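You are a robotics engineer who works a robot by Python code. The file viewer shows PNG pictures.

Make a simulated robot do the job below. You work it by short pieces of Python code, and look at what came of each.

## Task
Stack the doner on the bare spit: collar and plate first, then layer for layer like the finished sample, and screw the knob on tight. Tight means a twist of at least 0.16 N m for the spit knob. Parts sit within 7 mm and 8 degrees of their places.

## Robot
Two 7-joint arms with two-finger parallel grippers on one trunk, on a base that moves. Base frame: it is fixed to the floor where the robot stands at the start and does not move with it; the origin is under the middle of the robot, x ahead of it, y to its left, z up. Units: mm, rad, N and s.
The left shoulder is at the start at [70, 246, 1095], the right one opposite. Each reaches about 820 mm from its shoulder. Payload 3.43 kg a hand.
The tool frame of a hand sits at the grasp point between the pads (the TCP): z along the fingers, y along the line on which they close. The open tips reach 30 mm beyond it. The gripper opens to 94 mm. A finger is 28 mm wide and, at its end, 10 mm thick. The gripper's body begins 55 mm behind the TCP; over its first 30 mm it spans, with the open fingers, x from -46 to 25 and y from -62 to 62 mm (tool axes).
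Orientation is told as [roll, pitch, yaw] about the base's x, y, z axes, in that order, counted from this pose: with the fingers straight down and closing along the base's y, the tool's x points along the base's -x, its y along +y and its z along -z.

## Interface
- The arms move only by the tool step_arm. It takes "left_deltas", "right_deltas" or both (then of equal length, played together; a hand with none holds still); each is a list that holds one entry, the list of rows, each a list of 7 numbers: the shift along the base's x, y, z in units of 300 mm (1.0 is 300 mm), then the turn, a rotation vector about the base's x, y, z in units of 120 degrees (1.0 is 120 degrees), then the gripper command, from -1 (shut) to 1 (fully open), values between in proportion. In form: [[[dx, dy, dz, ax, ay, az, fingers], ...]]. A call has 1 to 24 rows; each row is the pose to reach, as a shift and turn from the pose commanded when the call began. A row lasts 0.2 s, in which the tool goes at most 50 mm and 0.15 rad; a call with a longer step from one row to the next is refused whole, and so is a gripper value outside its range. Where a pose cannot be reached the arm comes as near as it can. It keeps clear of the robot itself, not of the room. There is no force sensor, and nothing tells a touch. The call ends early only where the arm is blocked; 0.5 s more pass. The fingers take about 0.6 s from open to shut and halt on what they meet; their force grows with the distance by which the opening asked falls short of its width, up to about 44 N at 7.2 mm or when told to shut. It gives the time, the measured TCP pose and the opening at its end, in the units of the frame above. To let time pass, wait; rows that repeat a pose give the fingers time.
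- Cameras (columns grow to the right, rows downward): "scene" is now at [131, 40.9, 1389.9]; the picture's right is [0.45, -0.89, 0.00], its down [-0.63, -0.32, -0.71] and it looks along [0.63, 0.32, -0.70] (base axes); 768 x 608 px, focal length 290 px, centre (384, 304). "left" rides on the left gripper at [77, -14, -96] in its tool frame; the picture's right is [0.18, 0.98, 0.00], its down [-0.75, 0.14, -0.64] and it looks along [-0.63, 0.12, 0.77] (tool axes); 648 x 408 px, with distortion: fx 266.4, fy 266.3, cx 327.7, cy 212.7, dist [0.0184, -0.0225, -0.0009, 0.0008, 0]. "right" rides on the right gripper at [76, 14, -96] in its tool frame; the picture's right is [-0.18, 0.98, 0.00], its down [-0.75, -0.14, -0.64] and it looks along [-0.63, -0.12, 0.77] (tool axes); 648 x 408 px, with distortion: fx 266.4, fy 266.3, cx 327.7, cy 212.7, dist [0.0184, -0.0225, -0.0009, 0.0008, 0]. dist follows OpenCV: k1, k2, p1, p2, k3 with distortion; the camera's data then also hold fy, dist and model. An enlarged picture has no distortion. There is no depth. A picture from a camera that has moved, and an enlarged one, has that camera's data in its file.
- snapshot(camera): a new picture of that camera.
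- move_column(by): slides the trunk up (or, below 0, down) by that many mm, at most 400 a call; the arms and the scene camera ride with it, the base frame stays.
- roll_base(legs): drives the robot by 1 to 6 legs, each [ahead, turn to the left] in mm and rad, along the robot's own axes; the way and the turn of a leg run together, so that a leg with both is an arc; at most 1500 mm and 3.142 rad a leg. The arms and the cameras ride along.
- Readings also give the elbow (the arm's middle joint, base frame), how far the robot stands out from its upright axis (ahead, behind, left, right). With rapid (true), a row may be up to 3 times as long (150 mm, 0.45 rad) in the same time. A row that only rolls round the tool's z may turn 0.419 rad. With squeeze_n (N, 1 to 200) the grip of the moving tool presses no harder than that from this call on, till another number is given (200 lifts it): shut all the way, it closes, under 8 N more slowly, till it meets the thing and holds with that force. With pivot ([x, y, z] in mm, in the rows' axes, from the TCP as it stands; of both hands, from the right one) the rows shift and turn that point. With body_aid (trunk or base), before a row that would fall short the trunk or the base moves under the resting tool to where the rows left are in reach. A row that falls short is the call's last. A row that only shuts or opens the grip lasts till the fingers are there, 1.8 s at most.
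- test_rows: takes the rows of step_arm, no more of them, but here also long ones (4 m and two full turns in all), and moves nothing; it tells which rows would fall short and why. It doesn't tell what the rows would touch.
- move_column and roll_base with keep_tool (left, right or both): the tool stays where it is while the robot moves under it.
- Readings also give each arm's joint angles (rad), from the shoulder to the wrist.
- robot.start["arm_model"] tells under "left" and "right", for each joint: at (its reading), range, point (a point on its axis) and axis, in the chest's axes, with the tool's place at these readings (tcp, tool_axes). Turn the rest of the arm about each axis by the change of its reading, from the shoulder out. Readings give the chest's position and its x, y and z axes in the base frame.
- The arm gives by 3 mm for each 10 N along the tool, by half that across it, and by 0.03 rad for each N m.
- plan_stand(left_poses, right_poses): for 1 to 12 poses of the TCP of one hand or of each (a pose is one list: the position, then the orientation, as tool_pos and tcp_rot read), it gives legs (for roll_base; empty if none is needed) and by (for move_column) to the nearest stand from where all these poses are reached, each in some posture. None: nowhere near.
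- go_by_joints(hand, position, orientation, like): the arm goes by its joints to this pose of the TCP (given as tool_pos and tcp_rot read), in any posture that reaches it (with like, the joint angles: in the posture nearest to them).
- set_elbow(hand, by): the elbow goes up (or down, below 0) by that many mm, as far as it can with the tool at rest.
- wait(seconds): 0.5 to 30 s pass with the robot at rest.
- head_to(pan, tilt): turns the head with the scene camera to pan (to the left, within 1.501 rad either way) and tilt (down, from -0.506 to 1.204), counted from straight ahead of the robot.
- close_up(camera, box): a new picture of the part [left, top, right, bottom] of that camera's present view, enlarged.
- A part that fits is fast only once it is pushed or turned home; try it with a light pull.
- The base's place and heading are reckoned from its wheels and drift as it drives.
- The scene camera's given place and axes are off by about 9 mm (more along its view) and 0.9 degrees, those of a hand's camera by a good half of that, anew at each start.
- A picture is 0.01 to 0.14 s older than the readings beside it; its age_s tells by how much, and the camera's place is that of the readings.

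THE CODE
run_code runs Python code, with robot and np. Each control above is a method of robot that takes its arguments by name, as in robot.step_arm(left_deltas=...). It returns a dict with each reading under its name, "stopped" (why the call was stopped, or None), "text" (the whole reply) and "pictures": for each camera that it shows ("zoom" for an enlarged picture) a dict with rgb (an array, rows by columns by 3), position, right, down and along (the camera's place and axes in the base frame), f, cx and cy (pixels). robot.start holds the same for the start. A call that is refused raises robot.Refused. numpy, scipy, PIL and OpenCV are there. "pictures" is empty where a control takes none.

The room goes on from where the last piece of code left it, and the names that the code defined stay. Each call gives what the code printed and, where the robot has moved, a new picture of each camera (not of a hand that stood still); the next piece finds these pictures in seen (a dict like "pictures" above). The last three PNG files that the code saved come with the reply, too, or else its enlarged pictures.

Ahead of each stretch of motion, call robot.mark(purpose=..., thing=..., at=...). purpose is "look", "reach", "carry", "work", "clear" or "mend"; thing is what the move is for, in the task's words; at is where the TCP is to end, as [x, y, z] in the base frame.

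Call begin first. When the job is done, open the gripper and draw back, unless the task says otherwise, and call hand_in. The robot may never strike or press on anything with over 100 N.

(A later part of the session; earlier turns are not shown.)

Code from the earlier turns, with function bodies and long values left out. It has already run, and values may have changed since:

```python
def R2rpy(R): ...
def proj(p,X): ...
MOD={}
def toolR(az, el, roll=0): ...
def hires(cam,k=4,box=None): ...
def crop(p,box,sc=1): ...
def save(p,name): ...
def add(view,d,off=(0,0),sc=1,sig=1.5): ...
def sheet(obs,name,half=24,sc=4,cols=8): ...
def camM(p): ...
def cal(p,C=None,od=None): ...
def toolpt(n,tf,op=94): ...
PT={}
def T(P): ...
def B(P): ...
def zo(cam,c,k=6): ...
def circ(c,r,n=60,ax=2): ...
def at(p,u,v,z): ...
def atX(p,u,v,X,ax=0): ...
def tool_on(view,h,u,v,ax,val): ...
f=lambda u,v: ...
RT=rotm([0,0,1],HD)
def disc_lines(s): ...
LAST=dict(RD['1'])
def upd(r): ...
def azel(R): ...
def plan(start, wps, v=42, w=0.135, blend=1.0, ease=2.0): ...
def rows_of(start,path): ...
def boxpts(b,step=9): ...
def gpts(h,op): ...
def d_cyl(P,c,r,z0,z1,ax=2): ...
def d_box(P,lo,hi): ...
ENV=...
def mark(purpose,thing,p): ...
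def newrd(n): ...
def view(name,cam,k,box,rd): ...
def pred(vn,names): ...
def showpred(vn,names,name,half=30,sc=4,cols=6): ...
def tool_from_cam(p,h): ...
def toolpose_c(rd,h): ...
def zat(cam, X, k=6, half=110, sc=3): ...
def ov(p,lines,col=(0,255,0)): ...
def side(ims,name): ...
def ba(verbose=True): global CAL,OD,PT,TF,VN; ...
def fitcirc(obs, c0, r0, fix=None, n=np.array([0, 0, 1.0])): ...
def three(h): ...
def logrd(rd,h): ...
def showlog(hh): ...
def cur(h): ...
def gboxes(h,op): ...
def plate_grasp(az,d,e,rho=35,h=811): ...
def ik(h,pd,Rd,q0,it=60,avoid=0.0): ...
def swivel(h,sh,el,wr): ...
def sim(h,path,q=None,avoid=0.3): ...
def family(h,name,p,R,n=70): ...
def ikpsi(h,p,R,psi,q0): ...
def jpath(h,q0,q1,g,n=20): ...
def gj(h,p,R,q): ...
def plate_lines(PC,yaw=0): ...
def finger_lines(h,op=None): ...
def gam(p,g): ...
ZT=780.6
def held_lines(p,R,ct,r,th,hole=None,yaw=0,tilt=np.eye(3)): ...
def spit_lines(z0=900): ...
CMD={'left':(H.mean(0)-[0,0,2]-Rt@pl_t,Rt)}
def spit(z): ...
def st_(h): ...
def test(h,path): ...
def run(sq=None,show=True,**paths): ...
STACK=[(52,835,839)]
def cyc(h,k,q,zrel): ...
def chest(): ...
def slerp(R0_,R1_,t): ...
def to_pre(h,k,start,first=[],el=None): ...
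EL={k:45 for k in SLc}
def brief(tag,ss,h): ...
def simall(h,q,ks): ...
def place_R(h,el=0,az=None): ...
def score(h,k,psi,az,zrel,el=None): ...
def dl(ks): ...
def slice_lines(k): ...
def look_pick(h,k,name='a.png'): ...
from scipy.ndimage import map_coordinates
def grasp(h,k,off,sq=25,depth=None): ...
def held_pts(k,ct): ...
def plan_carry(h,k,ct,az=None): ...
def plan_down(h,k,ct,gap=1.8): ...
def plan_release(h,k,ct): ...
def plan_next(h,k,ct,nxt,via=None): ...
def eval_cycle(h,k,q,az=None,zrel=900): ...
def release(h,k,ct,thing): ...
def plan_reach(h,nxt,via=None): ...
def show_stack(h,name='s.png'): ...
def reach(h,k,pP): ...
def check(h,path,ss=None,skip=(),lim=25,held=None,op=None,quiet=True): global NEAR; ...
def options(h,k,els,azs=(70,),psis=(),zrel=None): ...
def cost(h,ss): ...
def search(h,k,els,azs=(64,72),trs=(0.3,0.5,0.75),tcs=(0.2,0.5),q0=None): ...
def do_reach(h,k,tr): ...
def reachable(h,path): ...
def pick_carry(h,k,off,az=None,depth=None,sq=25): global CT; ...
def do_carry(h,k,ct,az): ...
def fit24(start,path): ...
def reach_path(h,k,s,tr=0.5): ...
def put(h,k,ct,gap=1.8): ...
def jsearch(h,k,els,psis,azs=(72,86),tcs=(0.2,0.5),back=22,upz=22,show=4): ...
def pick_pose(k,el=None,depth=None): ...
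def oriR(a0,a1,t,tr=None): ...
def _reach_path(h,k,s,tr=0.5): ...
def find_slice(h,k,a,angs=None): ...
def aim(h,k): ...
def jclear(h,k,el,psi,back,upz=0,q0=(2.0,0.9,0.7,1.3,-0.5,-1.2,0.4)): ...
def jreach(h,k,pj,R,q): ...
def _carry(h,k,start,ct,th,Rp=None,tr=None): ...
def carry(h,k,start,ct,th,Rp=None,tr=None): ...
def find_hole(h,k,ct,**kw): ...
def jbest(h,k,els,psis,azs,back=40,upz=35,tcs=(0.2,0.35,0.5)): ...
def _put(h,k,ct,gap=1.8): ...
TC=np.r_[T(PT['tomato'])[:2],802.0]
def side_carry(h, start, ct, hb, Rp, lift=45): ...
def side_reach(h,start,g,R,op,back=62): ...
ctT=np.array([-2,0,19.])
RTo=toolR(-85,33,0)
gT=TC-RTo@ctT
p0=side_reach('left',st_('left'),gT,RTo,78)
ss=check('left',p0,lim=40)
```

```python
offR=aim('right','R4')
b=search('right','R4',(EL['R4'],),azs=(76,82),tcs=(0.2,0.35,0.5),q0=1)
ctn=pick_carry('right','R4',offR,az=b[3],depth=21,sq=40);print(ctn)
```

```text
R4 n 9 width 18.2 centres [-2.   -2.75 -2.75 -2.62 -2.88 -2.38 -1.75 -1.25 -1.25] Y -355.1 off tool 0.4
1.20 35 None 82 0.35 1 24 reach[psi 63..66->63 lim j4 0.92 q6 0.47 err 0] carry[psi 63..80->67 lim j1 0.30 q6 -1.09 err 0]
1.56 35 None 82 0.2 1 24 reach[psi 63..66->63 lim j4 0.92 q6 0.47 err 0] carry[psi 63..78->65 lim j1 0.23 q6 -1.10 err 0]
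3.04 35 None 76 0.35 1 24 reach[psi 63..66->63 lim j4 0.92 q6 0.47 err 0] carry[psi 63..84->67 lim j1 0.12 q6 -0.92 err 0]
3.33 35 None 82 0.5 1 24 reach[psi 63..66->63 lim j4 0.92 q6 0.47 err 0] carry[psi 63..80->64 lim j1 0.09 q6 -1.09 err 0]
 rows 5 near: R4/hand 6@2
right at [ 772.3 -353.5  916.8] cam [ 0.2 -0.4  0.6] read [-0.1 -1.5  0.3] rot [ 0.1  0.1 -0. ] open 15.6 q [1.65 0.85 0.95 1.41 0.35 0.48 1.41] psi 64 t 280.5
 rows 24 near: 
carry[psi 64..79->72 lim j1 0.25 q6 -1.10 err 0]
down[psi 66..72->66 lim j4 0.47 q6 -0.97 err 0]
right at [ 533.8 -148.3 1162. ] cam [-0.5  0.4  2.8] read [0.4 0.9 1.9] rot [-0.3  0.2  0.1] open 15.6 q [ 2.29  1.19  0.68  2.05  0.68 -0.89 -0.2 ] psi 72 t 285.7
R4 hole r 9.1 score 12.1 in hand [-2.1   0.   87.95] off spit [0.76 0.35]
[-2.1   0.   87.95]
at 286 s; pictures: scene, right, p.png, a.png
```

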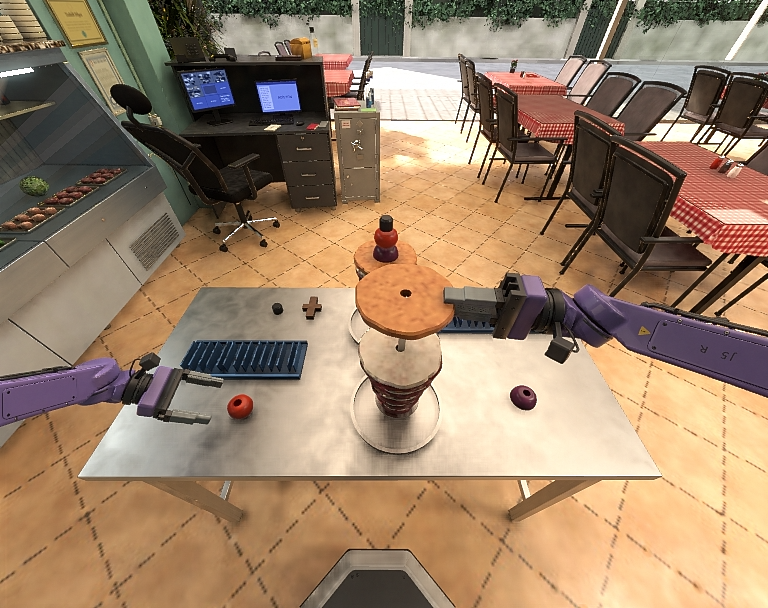

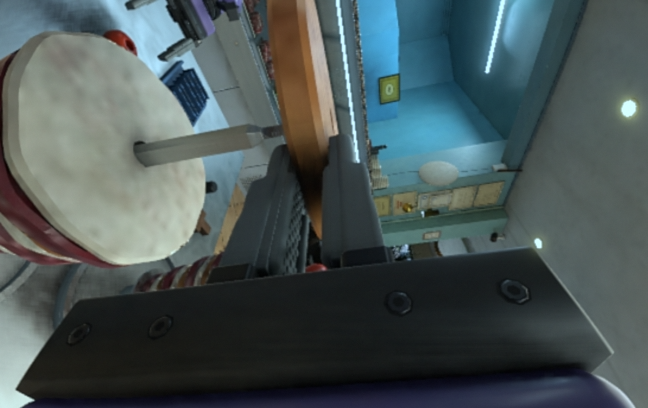

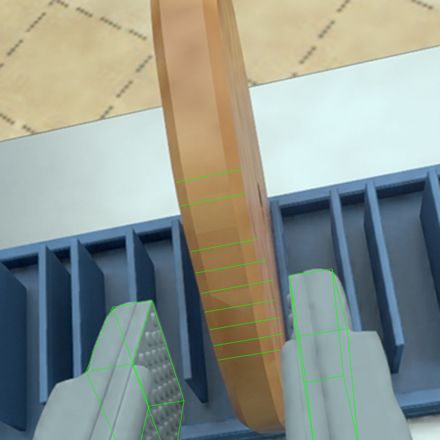

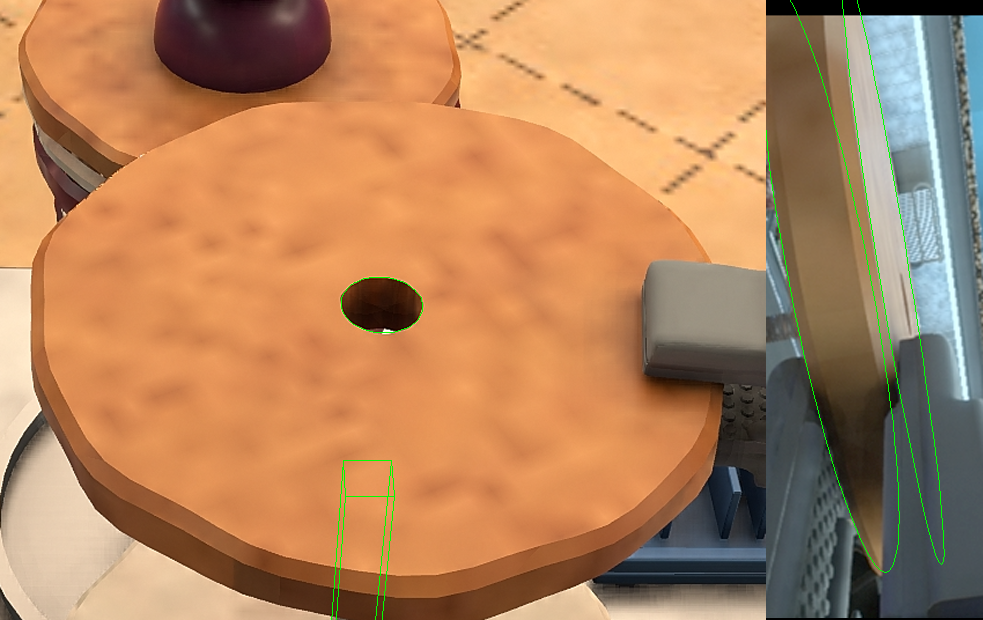

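```python
ok=put('right','R4',ctn);show_stack('right');print(ok,STACK[-1])
OC=np.r_[T(PT['onion'])[:2],ZT+10];print(OC)
ctO=np.array([-6,0,23.])
for el in(33,45,55):
  for azp in(90,75,60):
    R=toolR(azp,el,0);g=OC-R@ctO
    p0=side_reach('right',st_('right'),g,R,80);s0=sim('right',p0);s1=sim('right',plan(p0[-1],[(g,R,78,20)]),s0[-1]['q'])
    for azq in(100,88):
        Rp=toolR(azq,el,0);p2=side_carry('right',(g,R,0),ctO,10,Rp);s2=sim('right',p2,s1[-1]['q'])
        s3=sim('right',plan(p2[-1],[(spit(1057)-Rp@ctO,Rp,0,30)]),s2[-1]['q'])
        print(el,azp,azq,'%.2f'%cost('right',s0+s1+s2+s3),len(p0),len(p2),brief('reach',s0+s1,'right'),brief('carry',s2+s3,'right'),s3[-1]['q'])
```

```text
rows 9 near: stack/hand 2@8
right at [ 524.9 -206.6 1058.6] cam [ 0.  -0.8  1. ] read [ 0.5 -1.   0.8] rot [-0.  -0.1 -0. ] open 23.7 q [ 2.07  1.26  0.61  1.93  0.67 -1.1  -0.34] psi 68 t 289.6
True (79, 1031, 1047)
[ 570.36 -387.06  790.6 ]
33 90 100 1.90 18 18 reach[psi 22..71->22 lim j4 0.59 q6 -1.94 err 0] carry[psi 22..42->36 lim j1 0.31 q6 -1.66 err 0] [ 2.37  0.45  0.45  1.78  0.75 -1.05  1.42]
33 90 88 2.79 18 18 reach[psi 22..71->22 lim j4 0.59 q6 -1.94 err 0] carry[psi 22..42->39 lim j1 0.18 q6 -1.66 err 0] [ 2.44  0.53  0.44  1.94  0.74 -0.76  1.38]
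33 75 100 1.80 19 18 reach[psi 32..74->32 lim j4 0.59 q6 -1.48 err 0] carry[psi 33..51->44 lim j1 0.32 q6 -1.42 err 0] [ 2.31  0.55  0.56  1.78  0.57 -1.    1.53]
33 75 88 2.63 19 18 reach[psi 32..74->32 lim j4 0.59 q6 -1.48 err 0] carry[psi 33..52->46 lim j1 0.19 q6 -1.28 err 0] [ 2.38  0.63  0.54  1.93  0.52 -0.71  1.52]
33 60 100 2.05 19 18 reach[psi 45..81->45 lim j4 0.59 q6 -1.14 err 0] carry[psi 46..69->56 lim j1 0.43 q6 -1.35 err 0] [ 2.18  0.69  0.76  1.78  0.27 -0.97  1.73]
33 60 88 2.14 19 18 reach[psi 45..81->45 lim j4 0.59 q6 -1.14 err 0] carry[psi 46..72->58 lim j1 0.31 q6 -1.15 err 0] [ 2.23  0.78  0.74  1.93  0.13 -0.69  1.8 ]
45 90 100 1.76 19 18 reach[psi 30..74->30 lim j1 0.56 q6 -1.57 err 0] carry[psi 30..43->35 lim j1 0.27 q6 -1.46 err 0] [ 2.43  0.41  0.5   1.79  0.49 -0.97  1.66]
45 90 88 2.88 19 18 reach[psi 30..74->30 lim j1 0.56 q6 -1.57 err 0] carry[psi 30..43->36 lim j1 0.16 q6 -1.30 err 0] [ 2.5   0.45  0.48  1.92  0.43 -0.73  1.72]
45 75 100 1.91 19 18 reach[psi 45..82->45 lim j4 0.59 q6 -1.29 err 0] carry[psi 45..62->50 lim j1 0.37 q6 -1.42 err 0] [ 2.29  0.59  0.71  1.79  0.13 -0.96  1.91]
45 75 88 1.97 19 18 reach[psi 45..82->45 lim j4 0.59 q6 -1.29 err 0] carry[psi 45..63->50 lim j1 0.27 q6 -1.25 err 0] [ 2.37  0.63  0.67  1.92  0.03 -0.72  2.03]
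45 60 100 2.06 20 18 reach[psi 56..86->56 lim j4 0.57 q6 -1.11 err 0] carry[psi 56..78->64 lim j1 0.59 q6 -1.44 err 0] [ 2.11  0.72  0.96  1.79 -0.17 -1.02  2.15]
45 60 88 2.12 20 18 reach[psi 56..86->56 lim j4 0.57 q6 -1.11 err 0] carry[psi 56..80->64 lim j7 0.49 q6 -1.30 err 0] [ 2.17  0.78  0.92  1.92 -0.35 -0.8   2.34]
55 90 100 1.79 19 18 reach[psi 38..79->38 lim j1 0.49 q6 -1.37 err 0] carry[psi 37..48->37 lim j1 0.27 q6 -1.45 err 0] [ 2.45  0.39  0.58  1.78  0.22 -0.96  1.92]
55 90 88 2.60 19 18 reach[psi 38..79->38 lim j1 0.49 q6 -1.37 err 0] carry[psi 35..47->36 lim j1 0.19 q6 -1.31 err 0] [ 2.52  0.4   0.55  1.89  0.15 -0.77  2.06]
55 75 100 1.98 20 18 reach[psi 52..86->52 lim j4 0.58 q6 -1.26 err 0] carry[psi 52..68->54 lim j1 0.45 q6 -1.50 err 0] [ 2.27  0.58  0.83  1.78 -0.16 -1.02  2.22]
55 75 88 2.03 20 18 reach[psi 52..86->52 lim j4 0.58 q6 -1.26 err 0] carry[psi 52..69->52 lim j1 0.37 q6 -1.37 err 0] [ 2.34  0.6   0.78  1.89 -0.27 -0.84  2.41]
55 60 100 2.02 21 18 reach[psi 61..88->61 lim j4 0.53 q6 -1.13 err 0] carry[psi 61..80->68 lim j7 0.42 q6 -1.57 err 0] [ 2.06  0.69  1.1   1.78 -0.41 -1.14  2.45]
55 60 88 2.31 21 18 reach[psi 61..88->61 lim j4 0.53 q6 -1.13 err 0] carry[psi 61..82->66 lim j7 0.23 q6 -1.46 err 0] [ 2.14  0.72  1.03  1.89 -0.54 -0.96  2.65]
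at 290 s; pictures: scene, right, s.png
```

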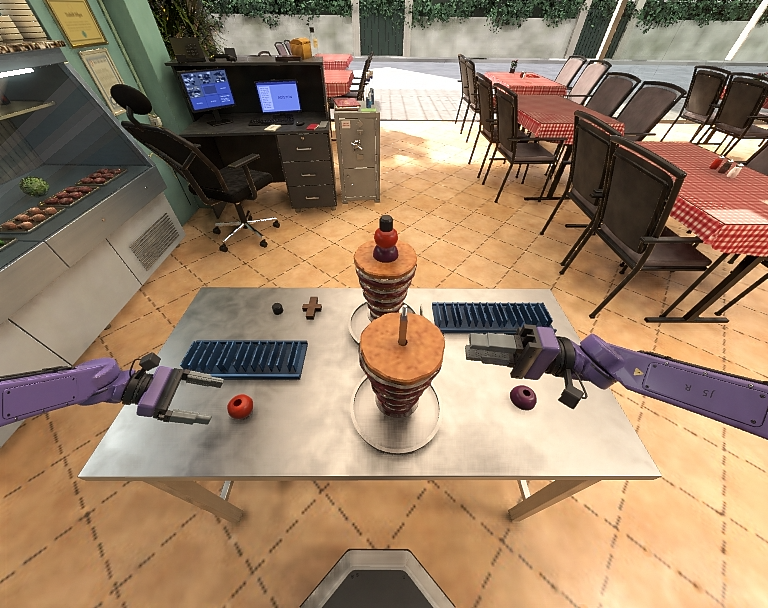

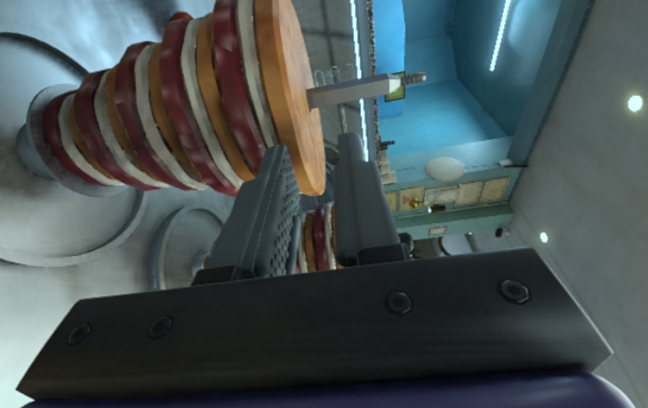

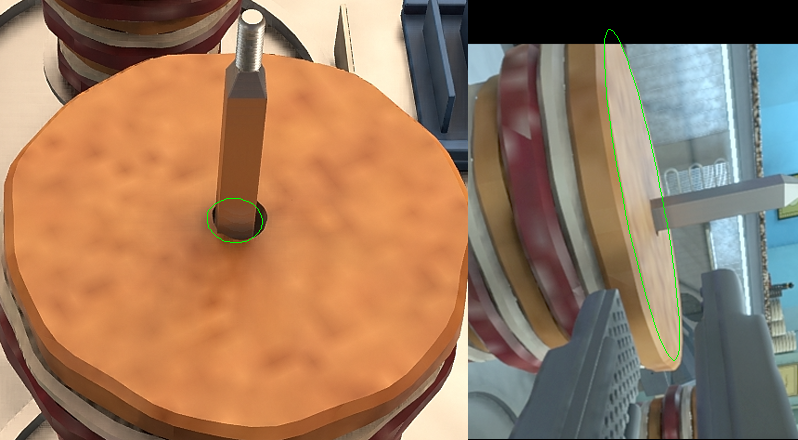

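```python
pS=zat('scene',np.array([814,-35,1095.]),6,(150,180),2.5);print(pS['f'],T(cal(pS)['position']))
ov(gam(pS,0.55),[]).save('c.png')
pO=zat('scene',T(PT['onion'])-[0,0,15],6,(110,110),3.5)
O0=T(PT['onion'])[:2]
ov(gam(pO,0.6),[circ([*O0,z],r) for r,z in[(30,ZT),(29,ZT+10),(25,ZT+21),(17,ZT+31),(9.2,ZT+31)]]).save('t.png')
```

```text
4354.75 [ 220.07  -23.33 1479.83]
at 290 s; pictures: c.png, t.png
```

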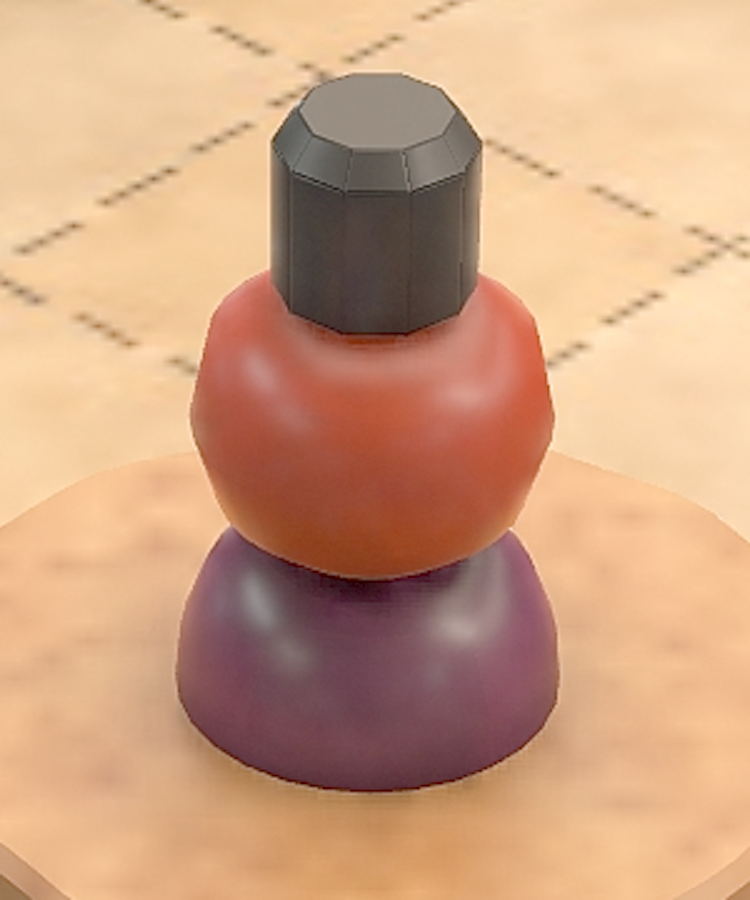

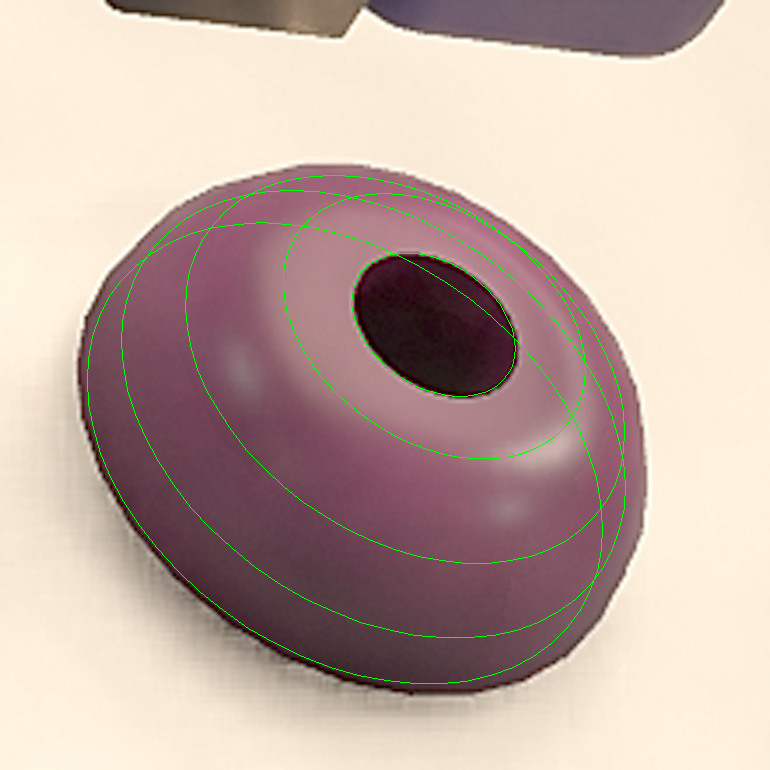

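```python
import cv2
def fit_profile(p,mask,c,zs):
    q=cal(p);out=[]
    for z in zs:
        best=0
        for r in np.arange(8,36,0.1):
            uv=proj(q,B(circ([*c,z],r,120))).round().astype(int)
            if (uv<0).any() or (uv[:,0]>=mask.shape[1]).any() or (uv[:,1]>=mask.shape[0]).any() or mask[uv[:,1],uv[:,0]].mean()<0.97: break
            best=r
        out.append((round(z-zs[0],1),round(best,1)))
    return out
im=pO['rgb'].astype(float);m=(im[...,1]<110).astype(np.uint8);n,lab=cv2.connectedComponents(m);m=(lab==lab[450,350]).astype(np.uint8)
cs,_=cv2.findContours(m,cv2.RETR_EXTERNAL,cv2.CHAIN_APPROX_NONE);m=cv2.drawContours(m*0,cs,-1,1,-1)
print(fit_profile(pO,m>0,O0,ZT+np.arange(0,33,2.)))
im=pS['rgb'].astype(float)
# sample: half widths of the outline by row
for v in range(520,760,15):
    r=im[v];k=np.where(r[:,0]<150)[0];k=k[(k>150)&(k<600)];print(v,k.min(),k.max(),(k.max()-k.min())/2,end=' | ')
```

```text
[(np.float64(0.0), np.float64(31.1)), (np.float64(2.0), np.float64(31.4)), (np.float64(4.0), np.float64(31.3)), (np.float64(6.0), np.float64(31.0)), (np.float64(8.0), np.float64(30.8)), (np.float64(10.0), np.float64(30.6)), (np.float64(12.0), np.float64(30.1)), (np.float64(14.0), np.float64(29.4)), (np.float64(16.0), np.float64(28.6)), (np.float64(18.0), np.float64(27.8)), (np.float64(20.0), np.float64(26.9)), (np.float64(22.0), np.float64(25.8)), (np.float64(24.0), np.float64(24.3)), (np.float64(26.0), np.float64(22.8)), (np.float64(28.0), np.float64(21.2)), (np.float64(30.0), np.float64(19.6)), (np.float64(32.0), np.float64(18.1))]
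520 236 503 133.5 | 535 221 513 146.0 | 550 211 524 156.5 | 565 203 533 165.0 | 580 196 538 171.0 | 595 191 545 177.0 | 610 185 550 182.5 | 625 181 554 186.5 | 640 178 556 189.0 | 655 177 556 189.5 | 670 175 558 191.5 | 685 177 558 190.5 | 700 178 556 189.0 | 715 176 550 187.0 | 730 181 541 180.0 | 745 187 526 169.5 |
at 290 s; pictures: none, as the robot has not moved
```

```python
ROn=toolR(80,45,0);OB=np.r_[O0,ZT];ctO=np.array([-14,0,29.5])+ROn.T@[0,0,-2.0];gO=OB-ROn@ctO;print(ctO,gO)
p0=side_reach('right',st_('right'),gO,ROn,84,back=58);ss=check('right',p0,lim=45);print(brief('reach',ss,'right'))
if min([v[0] for v in NEAR.values()]+[99])>12 and reachable('right',p0):
    mark("reach","onion",gO);run(right=p0)
    a=zat('right',OB+[0,0,15],2,(220,200),1.5)
    side([ov(gam(a,0.7),[circ(OB+[0,0,30.8],9.2),circ(OB,31.3)]+finger_lines('right'))],'p.png')
```

```text
[-15.41   0.    30.91] [ 568.46 -397.85  813.36]
 rows 19 near: onion/hand 34@18, stack/hand 42@0
reach[psi 43..79->43 lim j1 0.57 q6 -1.35 err 0]
right at [ 561.3 -438.2  860.4] cam [ 0.4  0.8 -0.2] read [0.5 0.8 0.7] rot [ 0.1 -0.1  0.1] open 83.7 q [ 1.86  1.08  0.45  1.25  0.25 -1.23  1.36] psi 43 t 293.9
at 294 s; pictures: scene, right, p.png
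```

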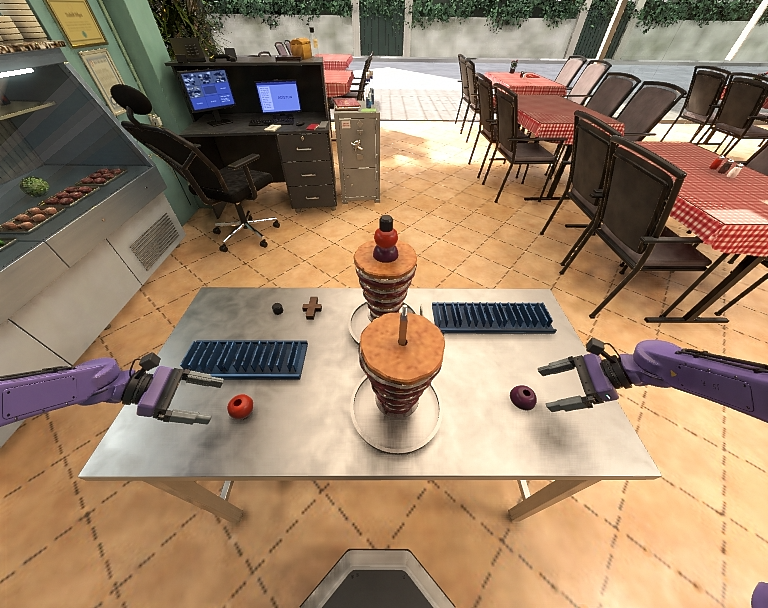

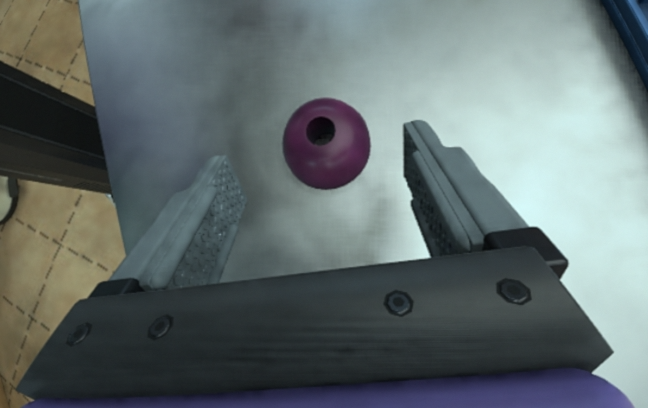

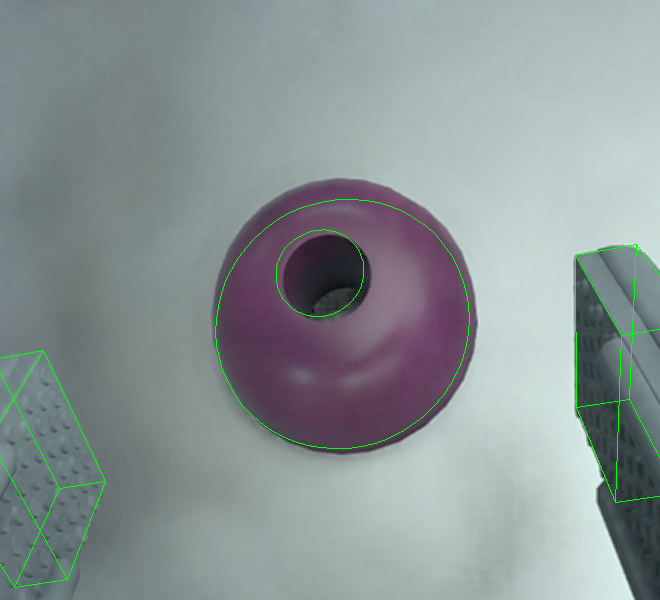

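```python
from scipy.optimize import minimize
def fit_hole(p,c,r=9.15,ax=(np.array([1.,0,0]),np.array([0,1.,0])),span=4,ch=None,d=0.45):
    # dark round hole in the plane through c; returns its centre in that plane
    g=p['rgb'].astype(float);g=np.log((g.sum(2)/3 if ch is None else g[...,ch])+12);q=cal(p);t=np.linspace(0,2*np.pi,72,endpoint=False)
    U=np.outer(np.cos(t),ax[0])+np.outer(np.sin(t),ax[1])
    def sc(x,rr=r):
        cc=c+x[0]*ax[0]+x[1]*ax[1];s=0
        for k,w in((d,1),(-d,-1)):
            uv=proj(q,B(cc+U*(rr+k)));s=s+w*map_coordinates(g,[uv[:,1],uv[:,0]],order=1,mode='nearest')
        return -np.sqrt(np.abs(s)).dot(np.sign(s))/len(t)
    G=[(sc((i,j)),i,j) for i in np.arange(-span,span+.1,.4) for j in np.arange(-span,span+.1,.4)];x=np.array(min(G)[1:])
    o=minimize(sc,x,method='Nelder-Mead',options=dict(initial_simplex=x+np.array([[0,0],[.2,0],[0,.2]]),xatol=.02));x=o.x
    return c+x[0]*ax[0]+x[1]*ax[1],-o.fun
def two_view(p1,c1,p2,c2):
    A=[];bb=[]
    for p,c in((p1,c1),(p2,c2)):
        o=T(cal(p)['position']);d=(c-o)/np.linalg.norm(c-o);M=np.eye(3)-np.outer(d,d);A.append(M);bb.append(M@o)
    X=np.linalg.lstsq(np.vstack(A),np.concatenate(bb),rcond=None)[0];return X,np.linalg.norm(np.vstack(A)@X-np.concatenate(bb))
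pO=zat('scene',OB+[0,0,15],6,(110,110),3)
c1,s1=fit_hole(a,OB+[0,0,30.8]);c2,s2=fit_hole(pO,OB+[0,0,30.8]);print(c1,s1,c2,s2,two_view(a,c1,pO,c2))
side([ov(gam(a,0.7),[circ(c1,9.15),circ([*c1[:2],ZT],31.3)]),ov(gam(pO,0.7),[circ(c1,9.15),circ([*c1[:2],ZT],31.3)])],'p.png')
```

```text
[ 571.4  -388.41  811.4 ] 0.8779585520702038 [ 570.45 -387.36  811.4 ] 1.36373510889484 (array([ 571.24, -387.97,  810.18]), np.float64(0.21531316232421482))
at 294 s; pictures: p.png
```

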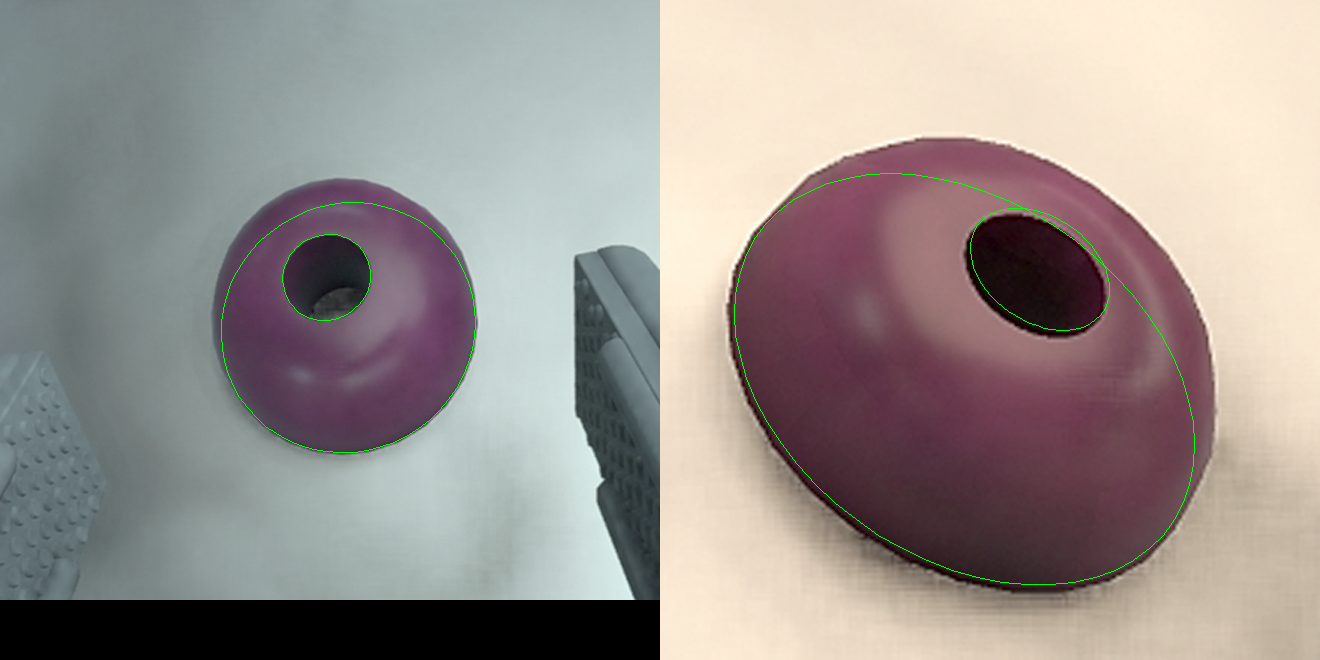

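```python
OB=np.array([571.0,-388.2,ZT]);gO=OB-ROn@ctO
p1=plan(st_('right'),[(gO+[0,0,10]-ROn[:,2]*6,ROn,80,24),(gO,ROn,76,9)],blend=0.7);check('right',p1,lim=10)
run(sq=25,right=p1+[(gO,ROn,0)])
a=zat('right',OB+[0,0,15],2,(260,230),1.3);pO=zat('scene',OB+[0,0,15],6,(170,150),2)
c1,s1=fit_hole(a,OB+[0,0,29.8]);c2,s2=fit_hole(pO,OB+[0,0,29.8]);print(c1,s1,c2,s2,two_view(a,c1,pO,c2))
side([ov(gam(a,0.7),[circ(c1,9.15),circ([*c1[:2],ZT],31.3)]+finger_lines('right')),ov(gam(pO,0.7),[circ(c2,9.15),circ([*c2[:2],ZT],31.3)])],'p.png')
```

```text
rows 6 near: table/hand 2@5, onion/hand 7@5
right at [ 569.1 -399.   813.4] cam [ 1.2 -1.6 -0.5] read [-0.8 -1.3  0.3] rot [0.  0.1 0.2] open 61.3 q [ 1.68  0.97  0.52  1.22  0.32 -1.11  1.26] psi 39 t 296.8
[ 572.14 -388.36  810.4 ] 0.5498174481521073 [ 571.41 -388.13  810.4 ] 1.3021254572055097 (array([ 571.9 , -388.33,  809.81]), np.float64(0.30302587861952746))
at 297 s; pictures: scene, right, p.png
```

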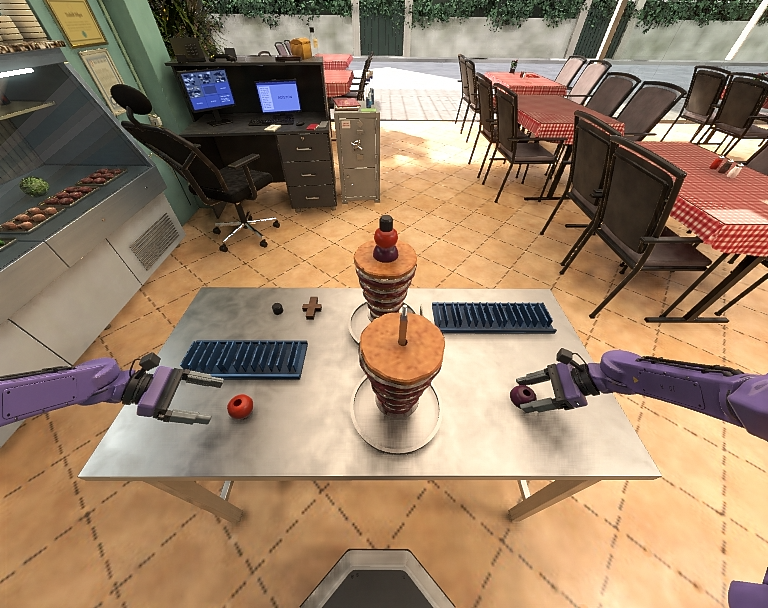

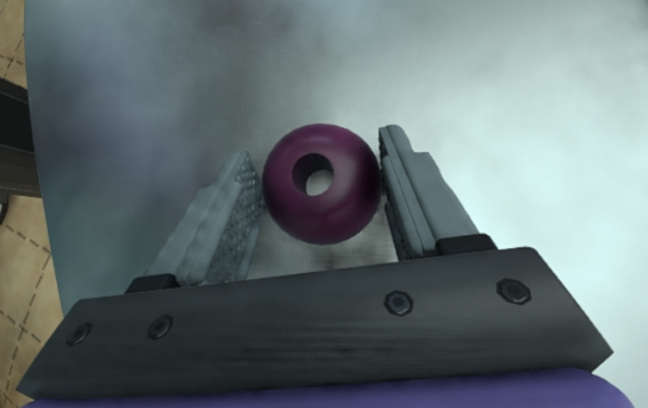

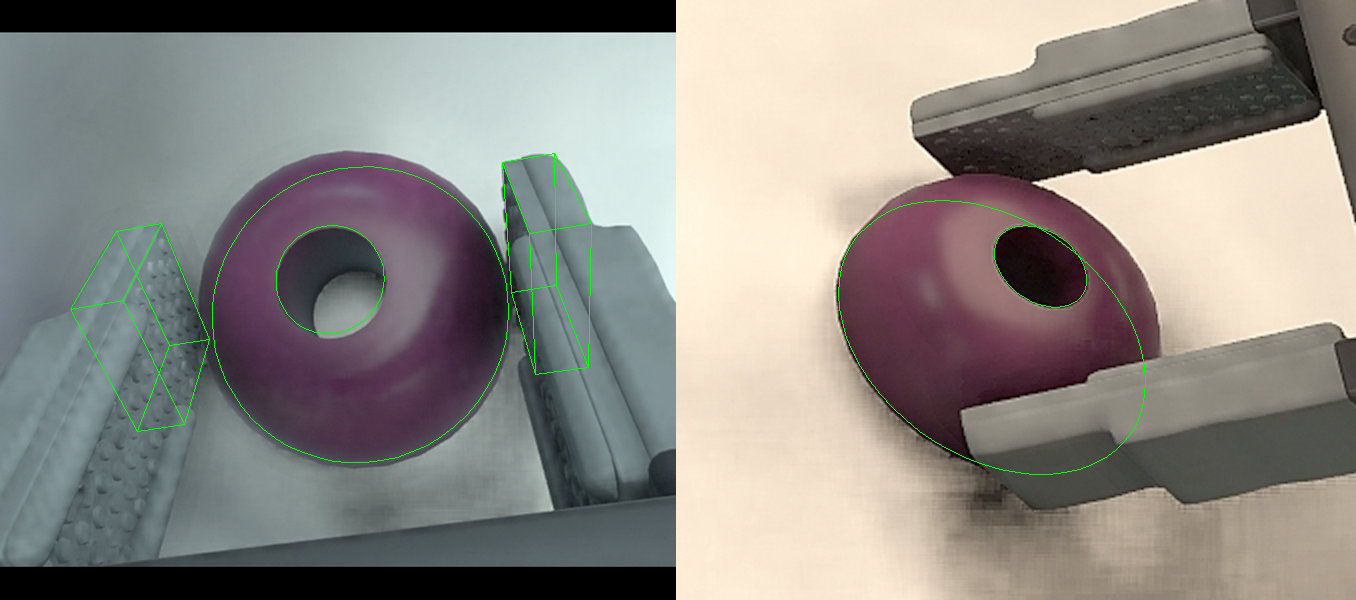

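```python
a0=a;tp0=cur('right')
def held_lathe(ct,R,prof): return np.vstack([circ([0,0,z],r,30) for r,z in prof])@R+ct
ctO=ROn.T@(np.array([571.5,-388.3,ZT])-CMD['right'][0]);print(ctO)
RpO=toolR(98,45,0);p2=side_carry('right',st_('right'),ctO,0,RpO)
ss=check('right',p2,skip=('onion','table'),held=held_lathe(ctO,ROn,[(31.5,0),(15,0),(5,0),(27,20),(18,30)]),op=62,lim=40);print(brief('carry',ss,'right'))
if min([v[0] for v in NEAR.values()]+[99])>7 and reachable('right',p2):
    mark("carry","onion",spit(1047)-RpO@ctO);run(right=p2);ENV.pop('onion')
    cb=CMD['right'][0]+RpO@ctO
    a=zat('right',cb+[0,0,15],2,(260,230),1.3);pO=zat('scene',cb+[0,0,5],4,(170,150),2)
    c1,s1=fit_hole(a,cb+[0,0,29.8]);c2,s2=fit_hole(pO,cb+[0,0,29.8]);print(cb,c1,s1,c2,s2,two_view(a,c1,pO,c2))
    side([ov(gam(a,0.7),[circ(c1,9.15),circ(c1-[0,0,29.8],9.15),circ(c1-[0,0,29.8],31.3),circ(spit(1144),3.1)]),ov(gam(pO,0.7),[circ(c2,9.15),circ(c2-[0,0,29.8],31.3)]+spit_lines(1047))],'p.png')
```

```text
[-15.42   0.51  30.91]
 rows 18 near: spit/held 12@17, spit/hand 26@17
carry[psi 40..55->44 lim j1 0.30 q6 -1.40 err 0]
right at [ 548.4  -72.8 1188.8] cam [1.6 0.9 1.4] read [-0.1  0.7  0.5] rot [-0.1  0.2 -0.1] open 61.3 q [ 2.56  0.53  0.67  1.73  0.35 -1.16  2.08] psi 45 t 301.4
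[ 547.4   -61.85 1156.  ] [ 547.63  -59.28 1185.8 ] 0.4951869596154493 [ 548.18  -60.11 1185.8 ] 1.3198555338737261 (array([ 547.67,  -59.74, 1186.39]), np.float64(0.4505804920289945))
at 301 s; pictures: scene, right, p.png
```

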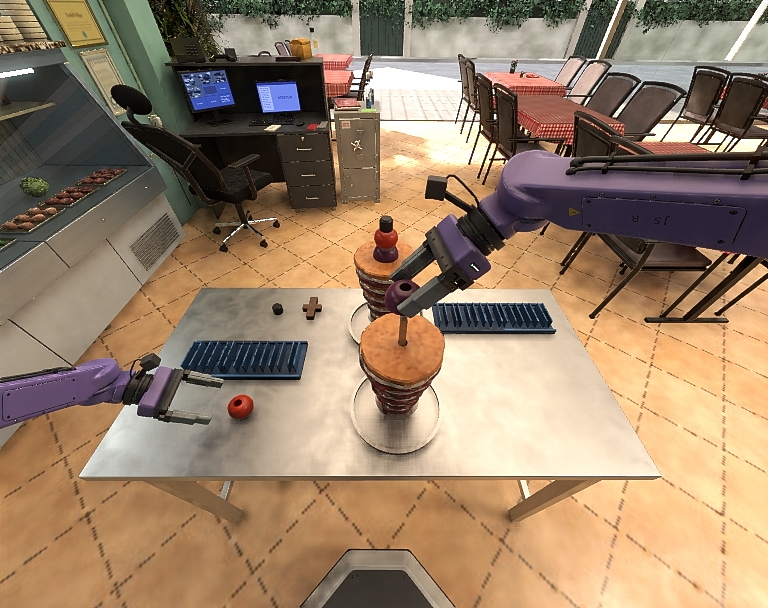

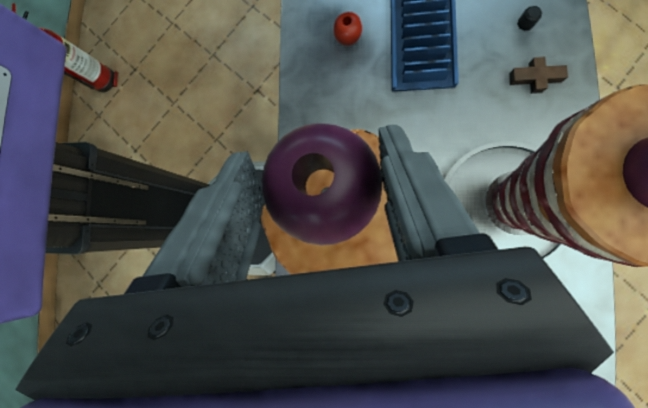

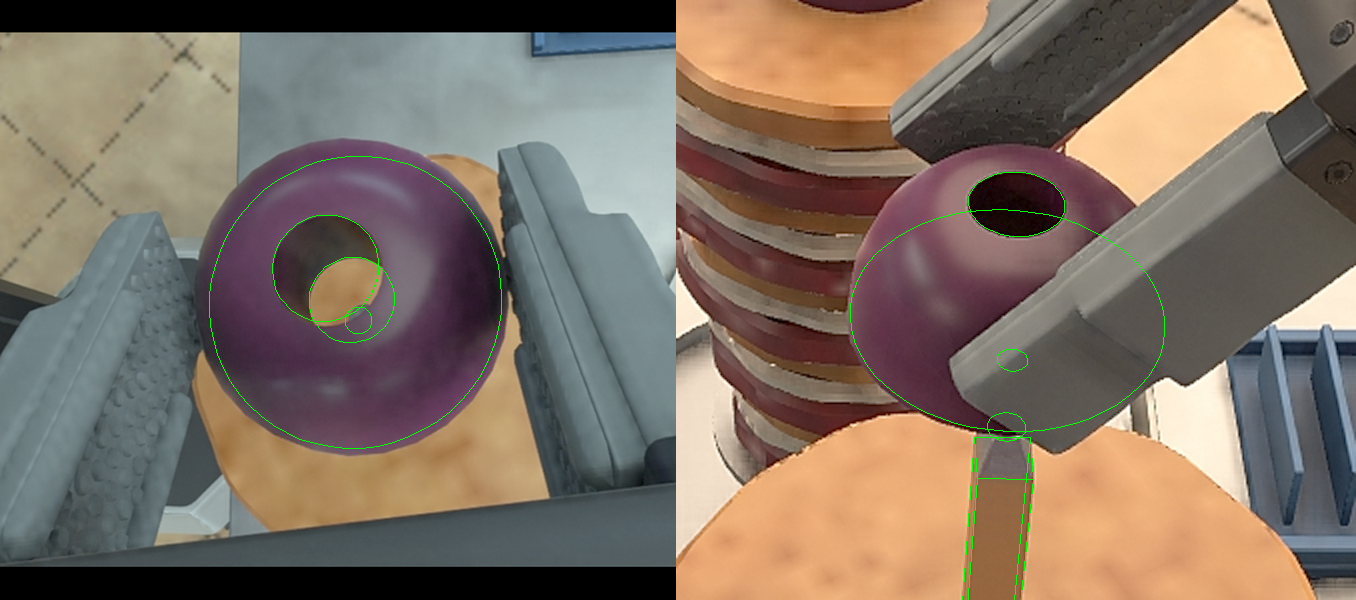

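```python
ctO2=RpO.T@(np.array([547.75,-60.1,1156.3])-CMD['right'][0]);P=lambda z:spit(z)-RpO@ctO2
p3=plan(st_('right'),[(P(1151),RpO,0,6),(P(1092),RpO,0,18),(P(1058),RpO,0,26),(P(1047.6),RpO,0,9)],blend=0.8)
ss=check('right',p3,op=62,lim=30)
if reachable('right',p3):
    run(right=p3)
    cb=CMD['right'][0]+RpO@ctO2
    a=zat('right',cb+[0,0,15],2,(260,230),1.3);pO=zat('scene',cb+[0,0,35],4,(170,150),2)
    side([ov(gam(a,0.7),[circ(cb+[0,0,29.8],9.15),circ(cb,31.3),circ(spit(1144),3.1)]),ov(gam(pO,0.7),[circ(cb+[0,0,29.8],9.15),circ(cb,31.3)]+spit_lines(1077))],'p.png')
```

```text
rows 9 near: stack/hand 2@8, spit/hand 21@4
right at [ 548.1  -74.5 1080.1] cam [ 0.5 -1.5  1.1] read [ 0.8 -1.7  1.9] rot [-0.2  0.2  0. ] open 61.3 q [ 2.37  0.55  0.63  1.81  0.22 -0.92  1.85] psi 46 t 303.4
at 303 s; pictures: scene, right, p.png
```

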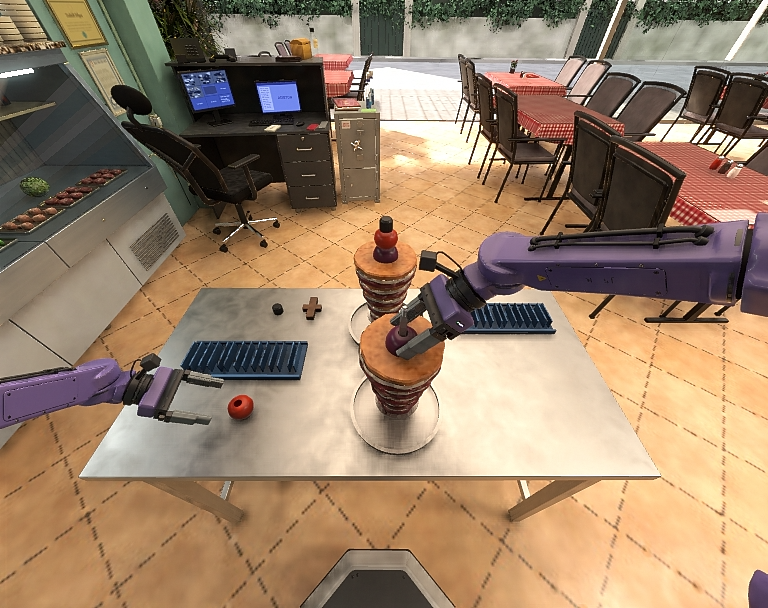

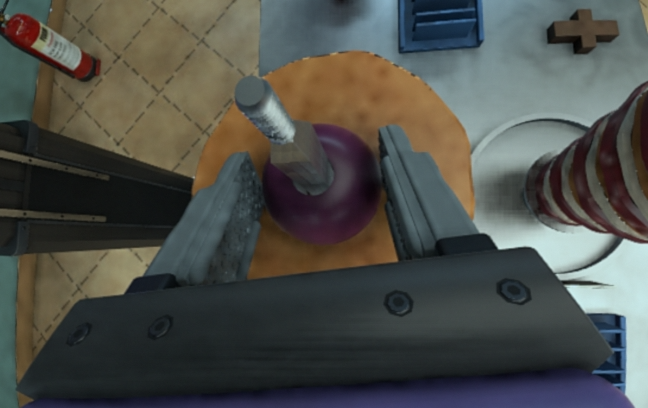

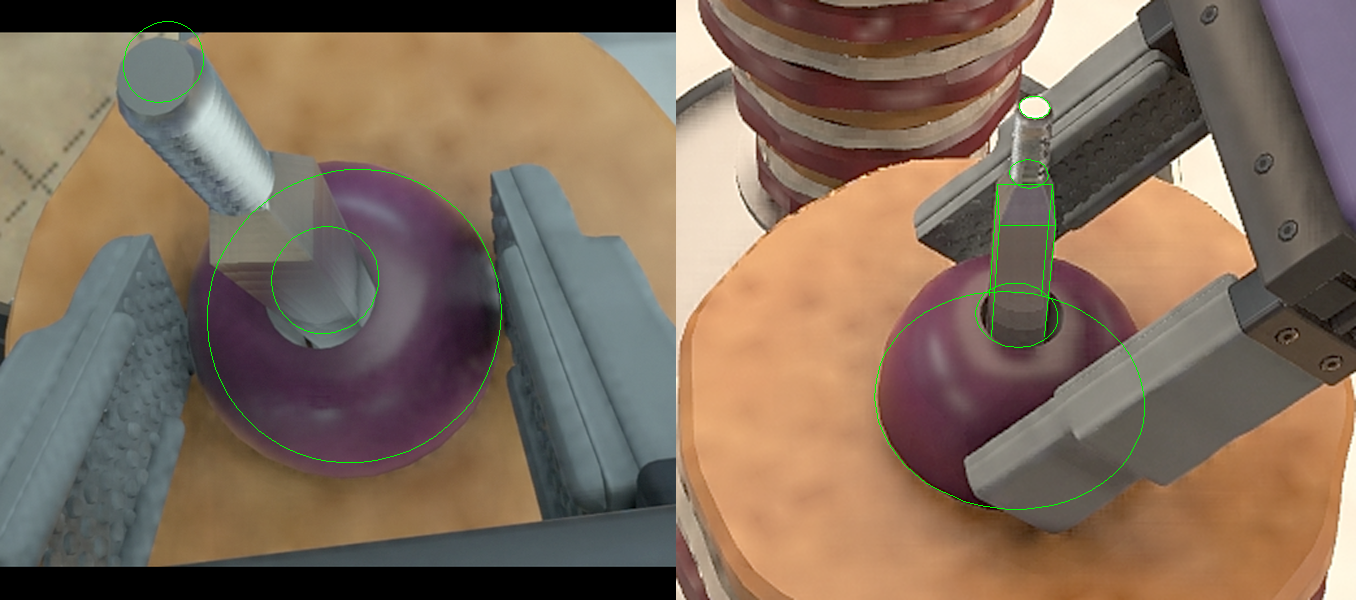

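```python
KN=T(PT['knob']);print(KN)
def pose6(p,R): return [float(x) for x in np.r_[B(p),R2rpy(RT@R)]]
for azs in (0,-60):
    Rv=toolR(azs,90,0)
    r=robot.plan_stand(left_poses=[pose6(KN+[0,0,6],Rv),pose6(KN+[0,0,60],Rv),pose6(spit(1190),Rv),pose6(spit(1150),Rv)]);print(r['text'])
def campix(h,p,R,X):
    c=np.array([76,14,-96.]) if h=='right' else np.array([77,-14,-96.]);s=1 if h=='right' else -1
    M=np.array([[-0.18*s,0.98,0],[-0.75,-0.14*s,-0.64],[-0.63,-0.12*s,0.77]]);x=M@(R.T@(X-p)-c);return (x[:2]/x[2]*266.4+[327.7,212.7]).round(),round(x[2])
for p,az,el,ro in [((690,-290,1140),75,0,0),((690,-290,1170),85,5,0),((660,-280,1170),90,10,0),((660,-280,1200),90,15,0),((640,-300,1170),85,5,0)]:
    R=toolR(az,el,ro);print(p,az,el,[campix('right',np.array(p,float),R,spit(z)) for z in(1110,1144,1185)])
pr=robot.snapshot(camera='right')['pictures']['right'];pr['cam']='right'
print(pr.keys());ov(gam(zo('right',(100,190),3),0.5),[]).save('c.png')
```

```text
[875.07 312.82 808.65]
legs: [[225.0, 0.0], [0.0, -0.262]]
by: 0.0
legs: [[225.0, 0.0], [0.0, -0.262]]
by: 0.0
(690, -290, 1140) 75 0 [(array([165., 152.]), 307), (array([147., 124.]), 286), (array([122.,  84.]), 260)]
(690, -290, 1170) 85 5 [(array([208., 142.]), 338), (array([194., 117.]), 314), (array([174.,  81.]), 286)]
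(660, -280, 1170) 90 10 [(array([240., 118.]), 324), (array([227.,  91.]), 298), (array([208.,  51.]), 267)]
(660, -280, 1200) 90 15 [(array([245., 123.]), 336), (array([232.,  98.]), 309), (array([214.,  62.]), 276)]
(640, -300, 1170) 85 5 [(array([247., 130.]), 342), (array([236., 104.]), 318), (array([220.,  67.]), 290)]
dict_keys(['position', 'right', 'down', 'along', 'f', 'cx', 'cy', 'fy', 'dist', 'model', 'age_s', 'rgb', 'cam'])
at 303 s; pictures: scene, c.png
```

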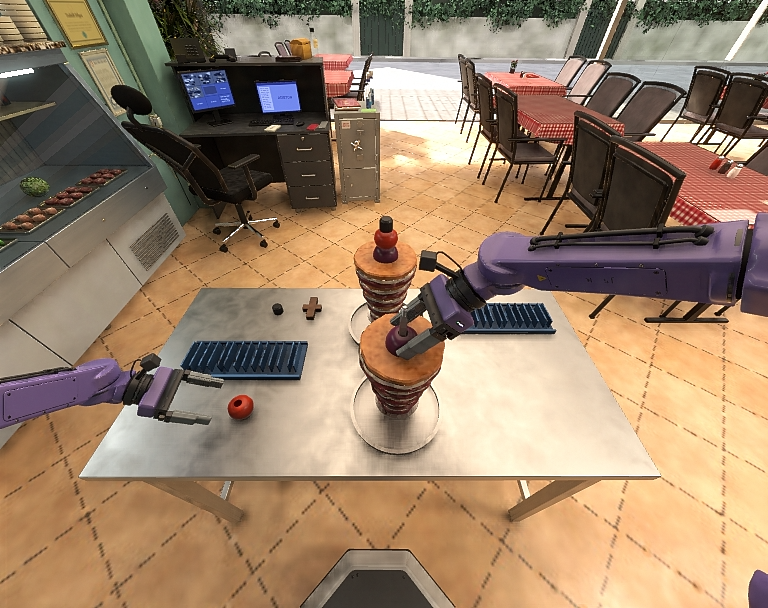

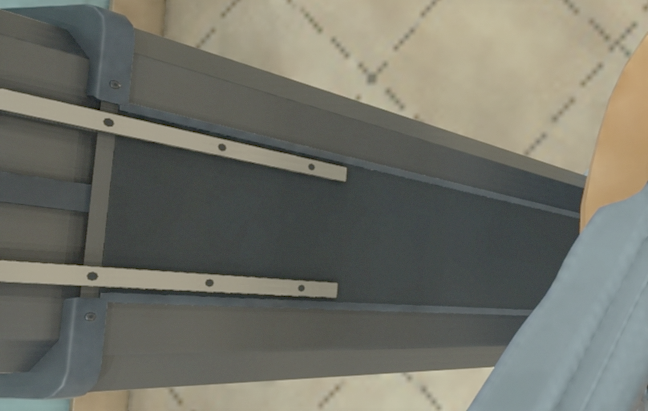

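```python
s=st_('right');p0=s[0]+[0,0,1.0];Rk=toolR(90,10,0)
p4=[(p0,RpO,78),(p0,RpO,80)]+plan((p0,RpO,80),[(p0-RpO[:,2]*45+[0,-12,0],RpO,80,22),(np.array([485,-280,1170.]),Rk,80,40)],blend=0.9)
STACK.append((31.5,1047,1077))
ss=check('right',p4,lim=30);print(brief('clear',ss,'right'))
if reachable('right',p4):
    mark("clear","onion",p4[-1][0]);run(right=p4)
    a=zat('right',spit(1090),3,(200,180),1.6);pO=zat('scene',spit(1085),4,(170,150),2)
    side([ov(gam(a,0.7),[circ(spit(1047),31.3),circ(spit(1077),18)]),ov(gam(pO,0.7),[circ(spit(1077),9.15),circ(spit(1047),31.3)])],'p.png')
```

```text
rows 12 near: stack/hand 3@0, spit/hand 26@0
clear[psi 46..95->95 lim j1 0.08 q6 -1.48 err 0]
right at [ 485. -280. 1170.] cam [ 0.1 -0.3 -0.9] read [-0.5  1.1 -0.5] rot [ 0.1 -0.1 -0.1] open 79.9 q [ 2.8   1.64  0.39  1.95  0.18 -1.48  2.13] psi 94 t 306.6
at 307 s; pictures: scene, right, p.png
```

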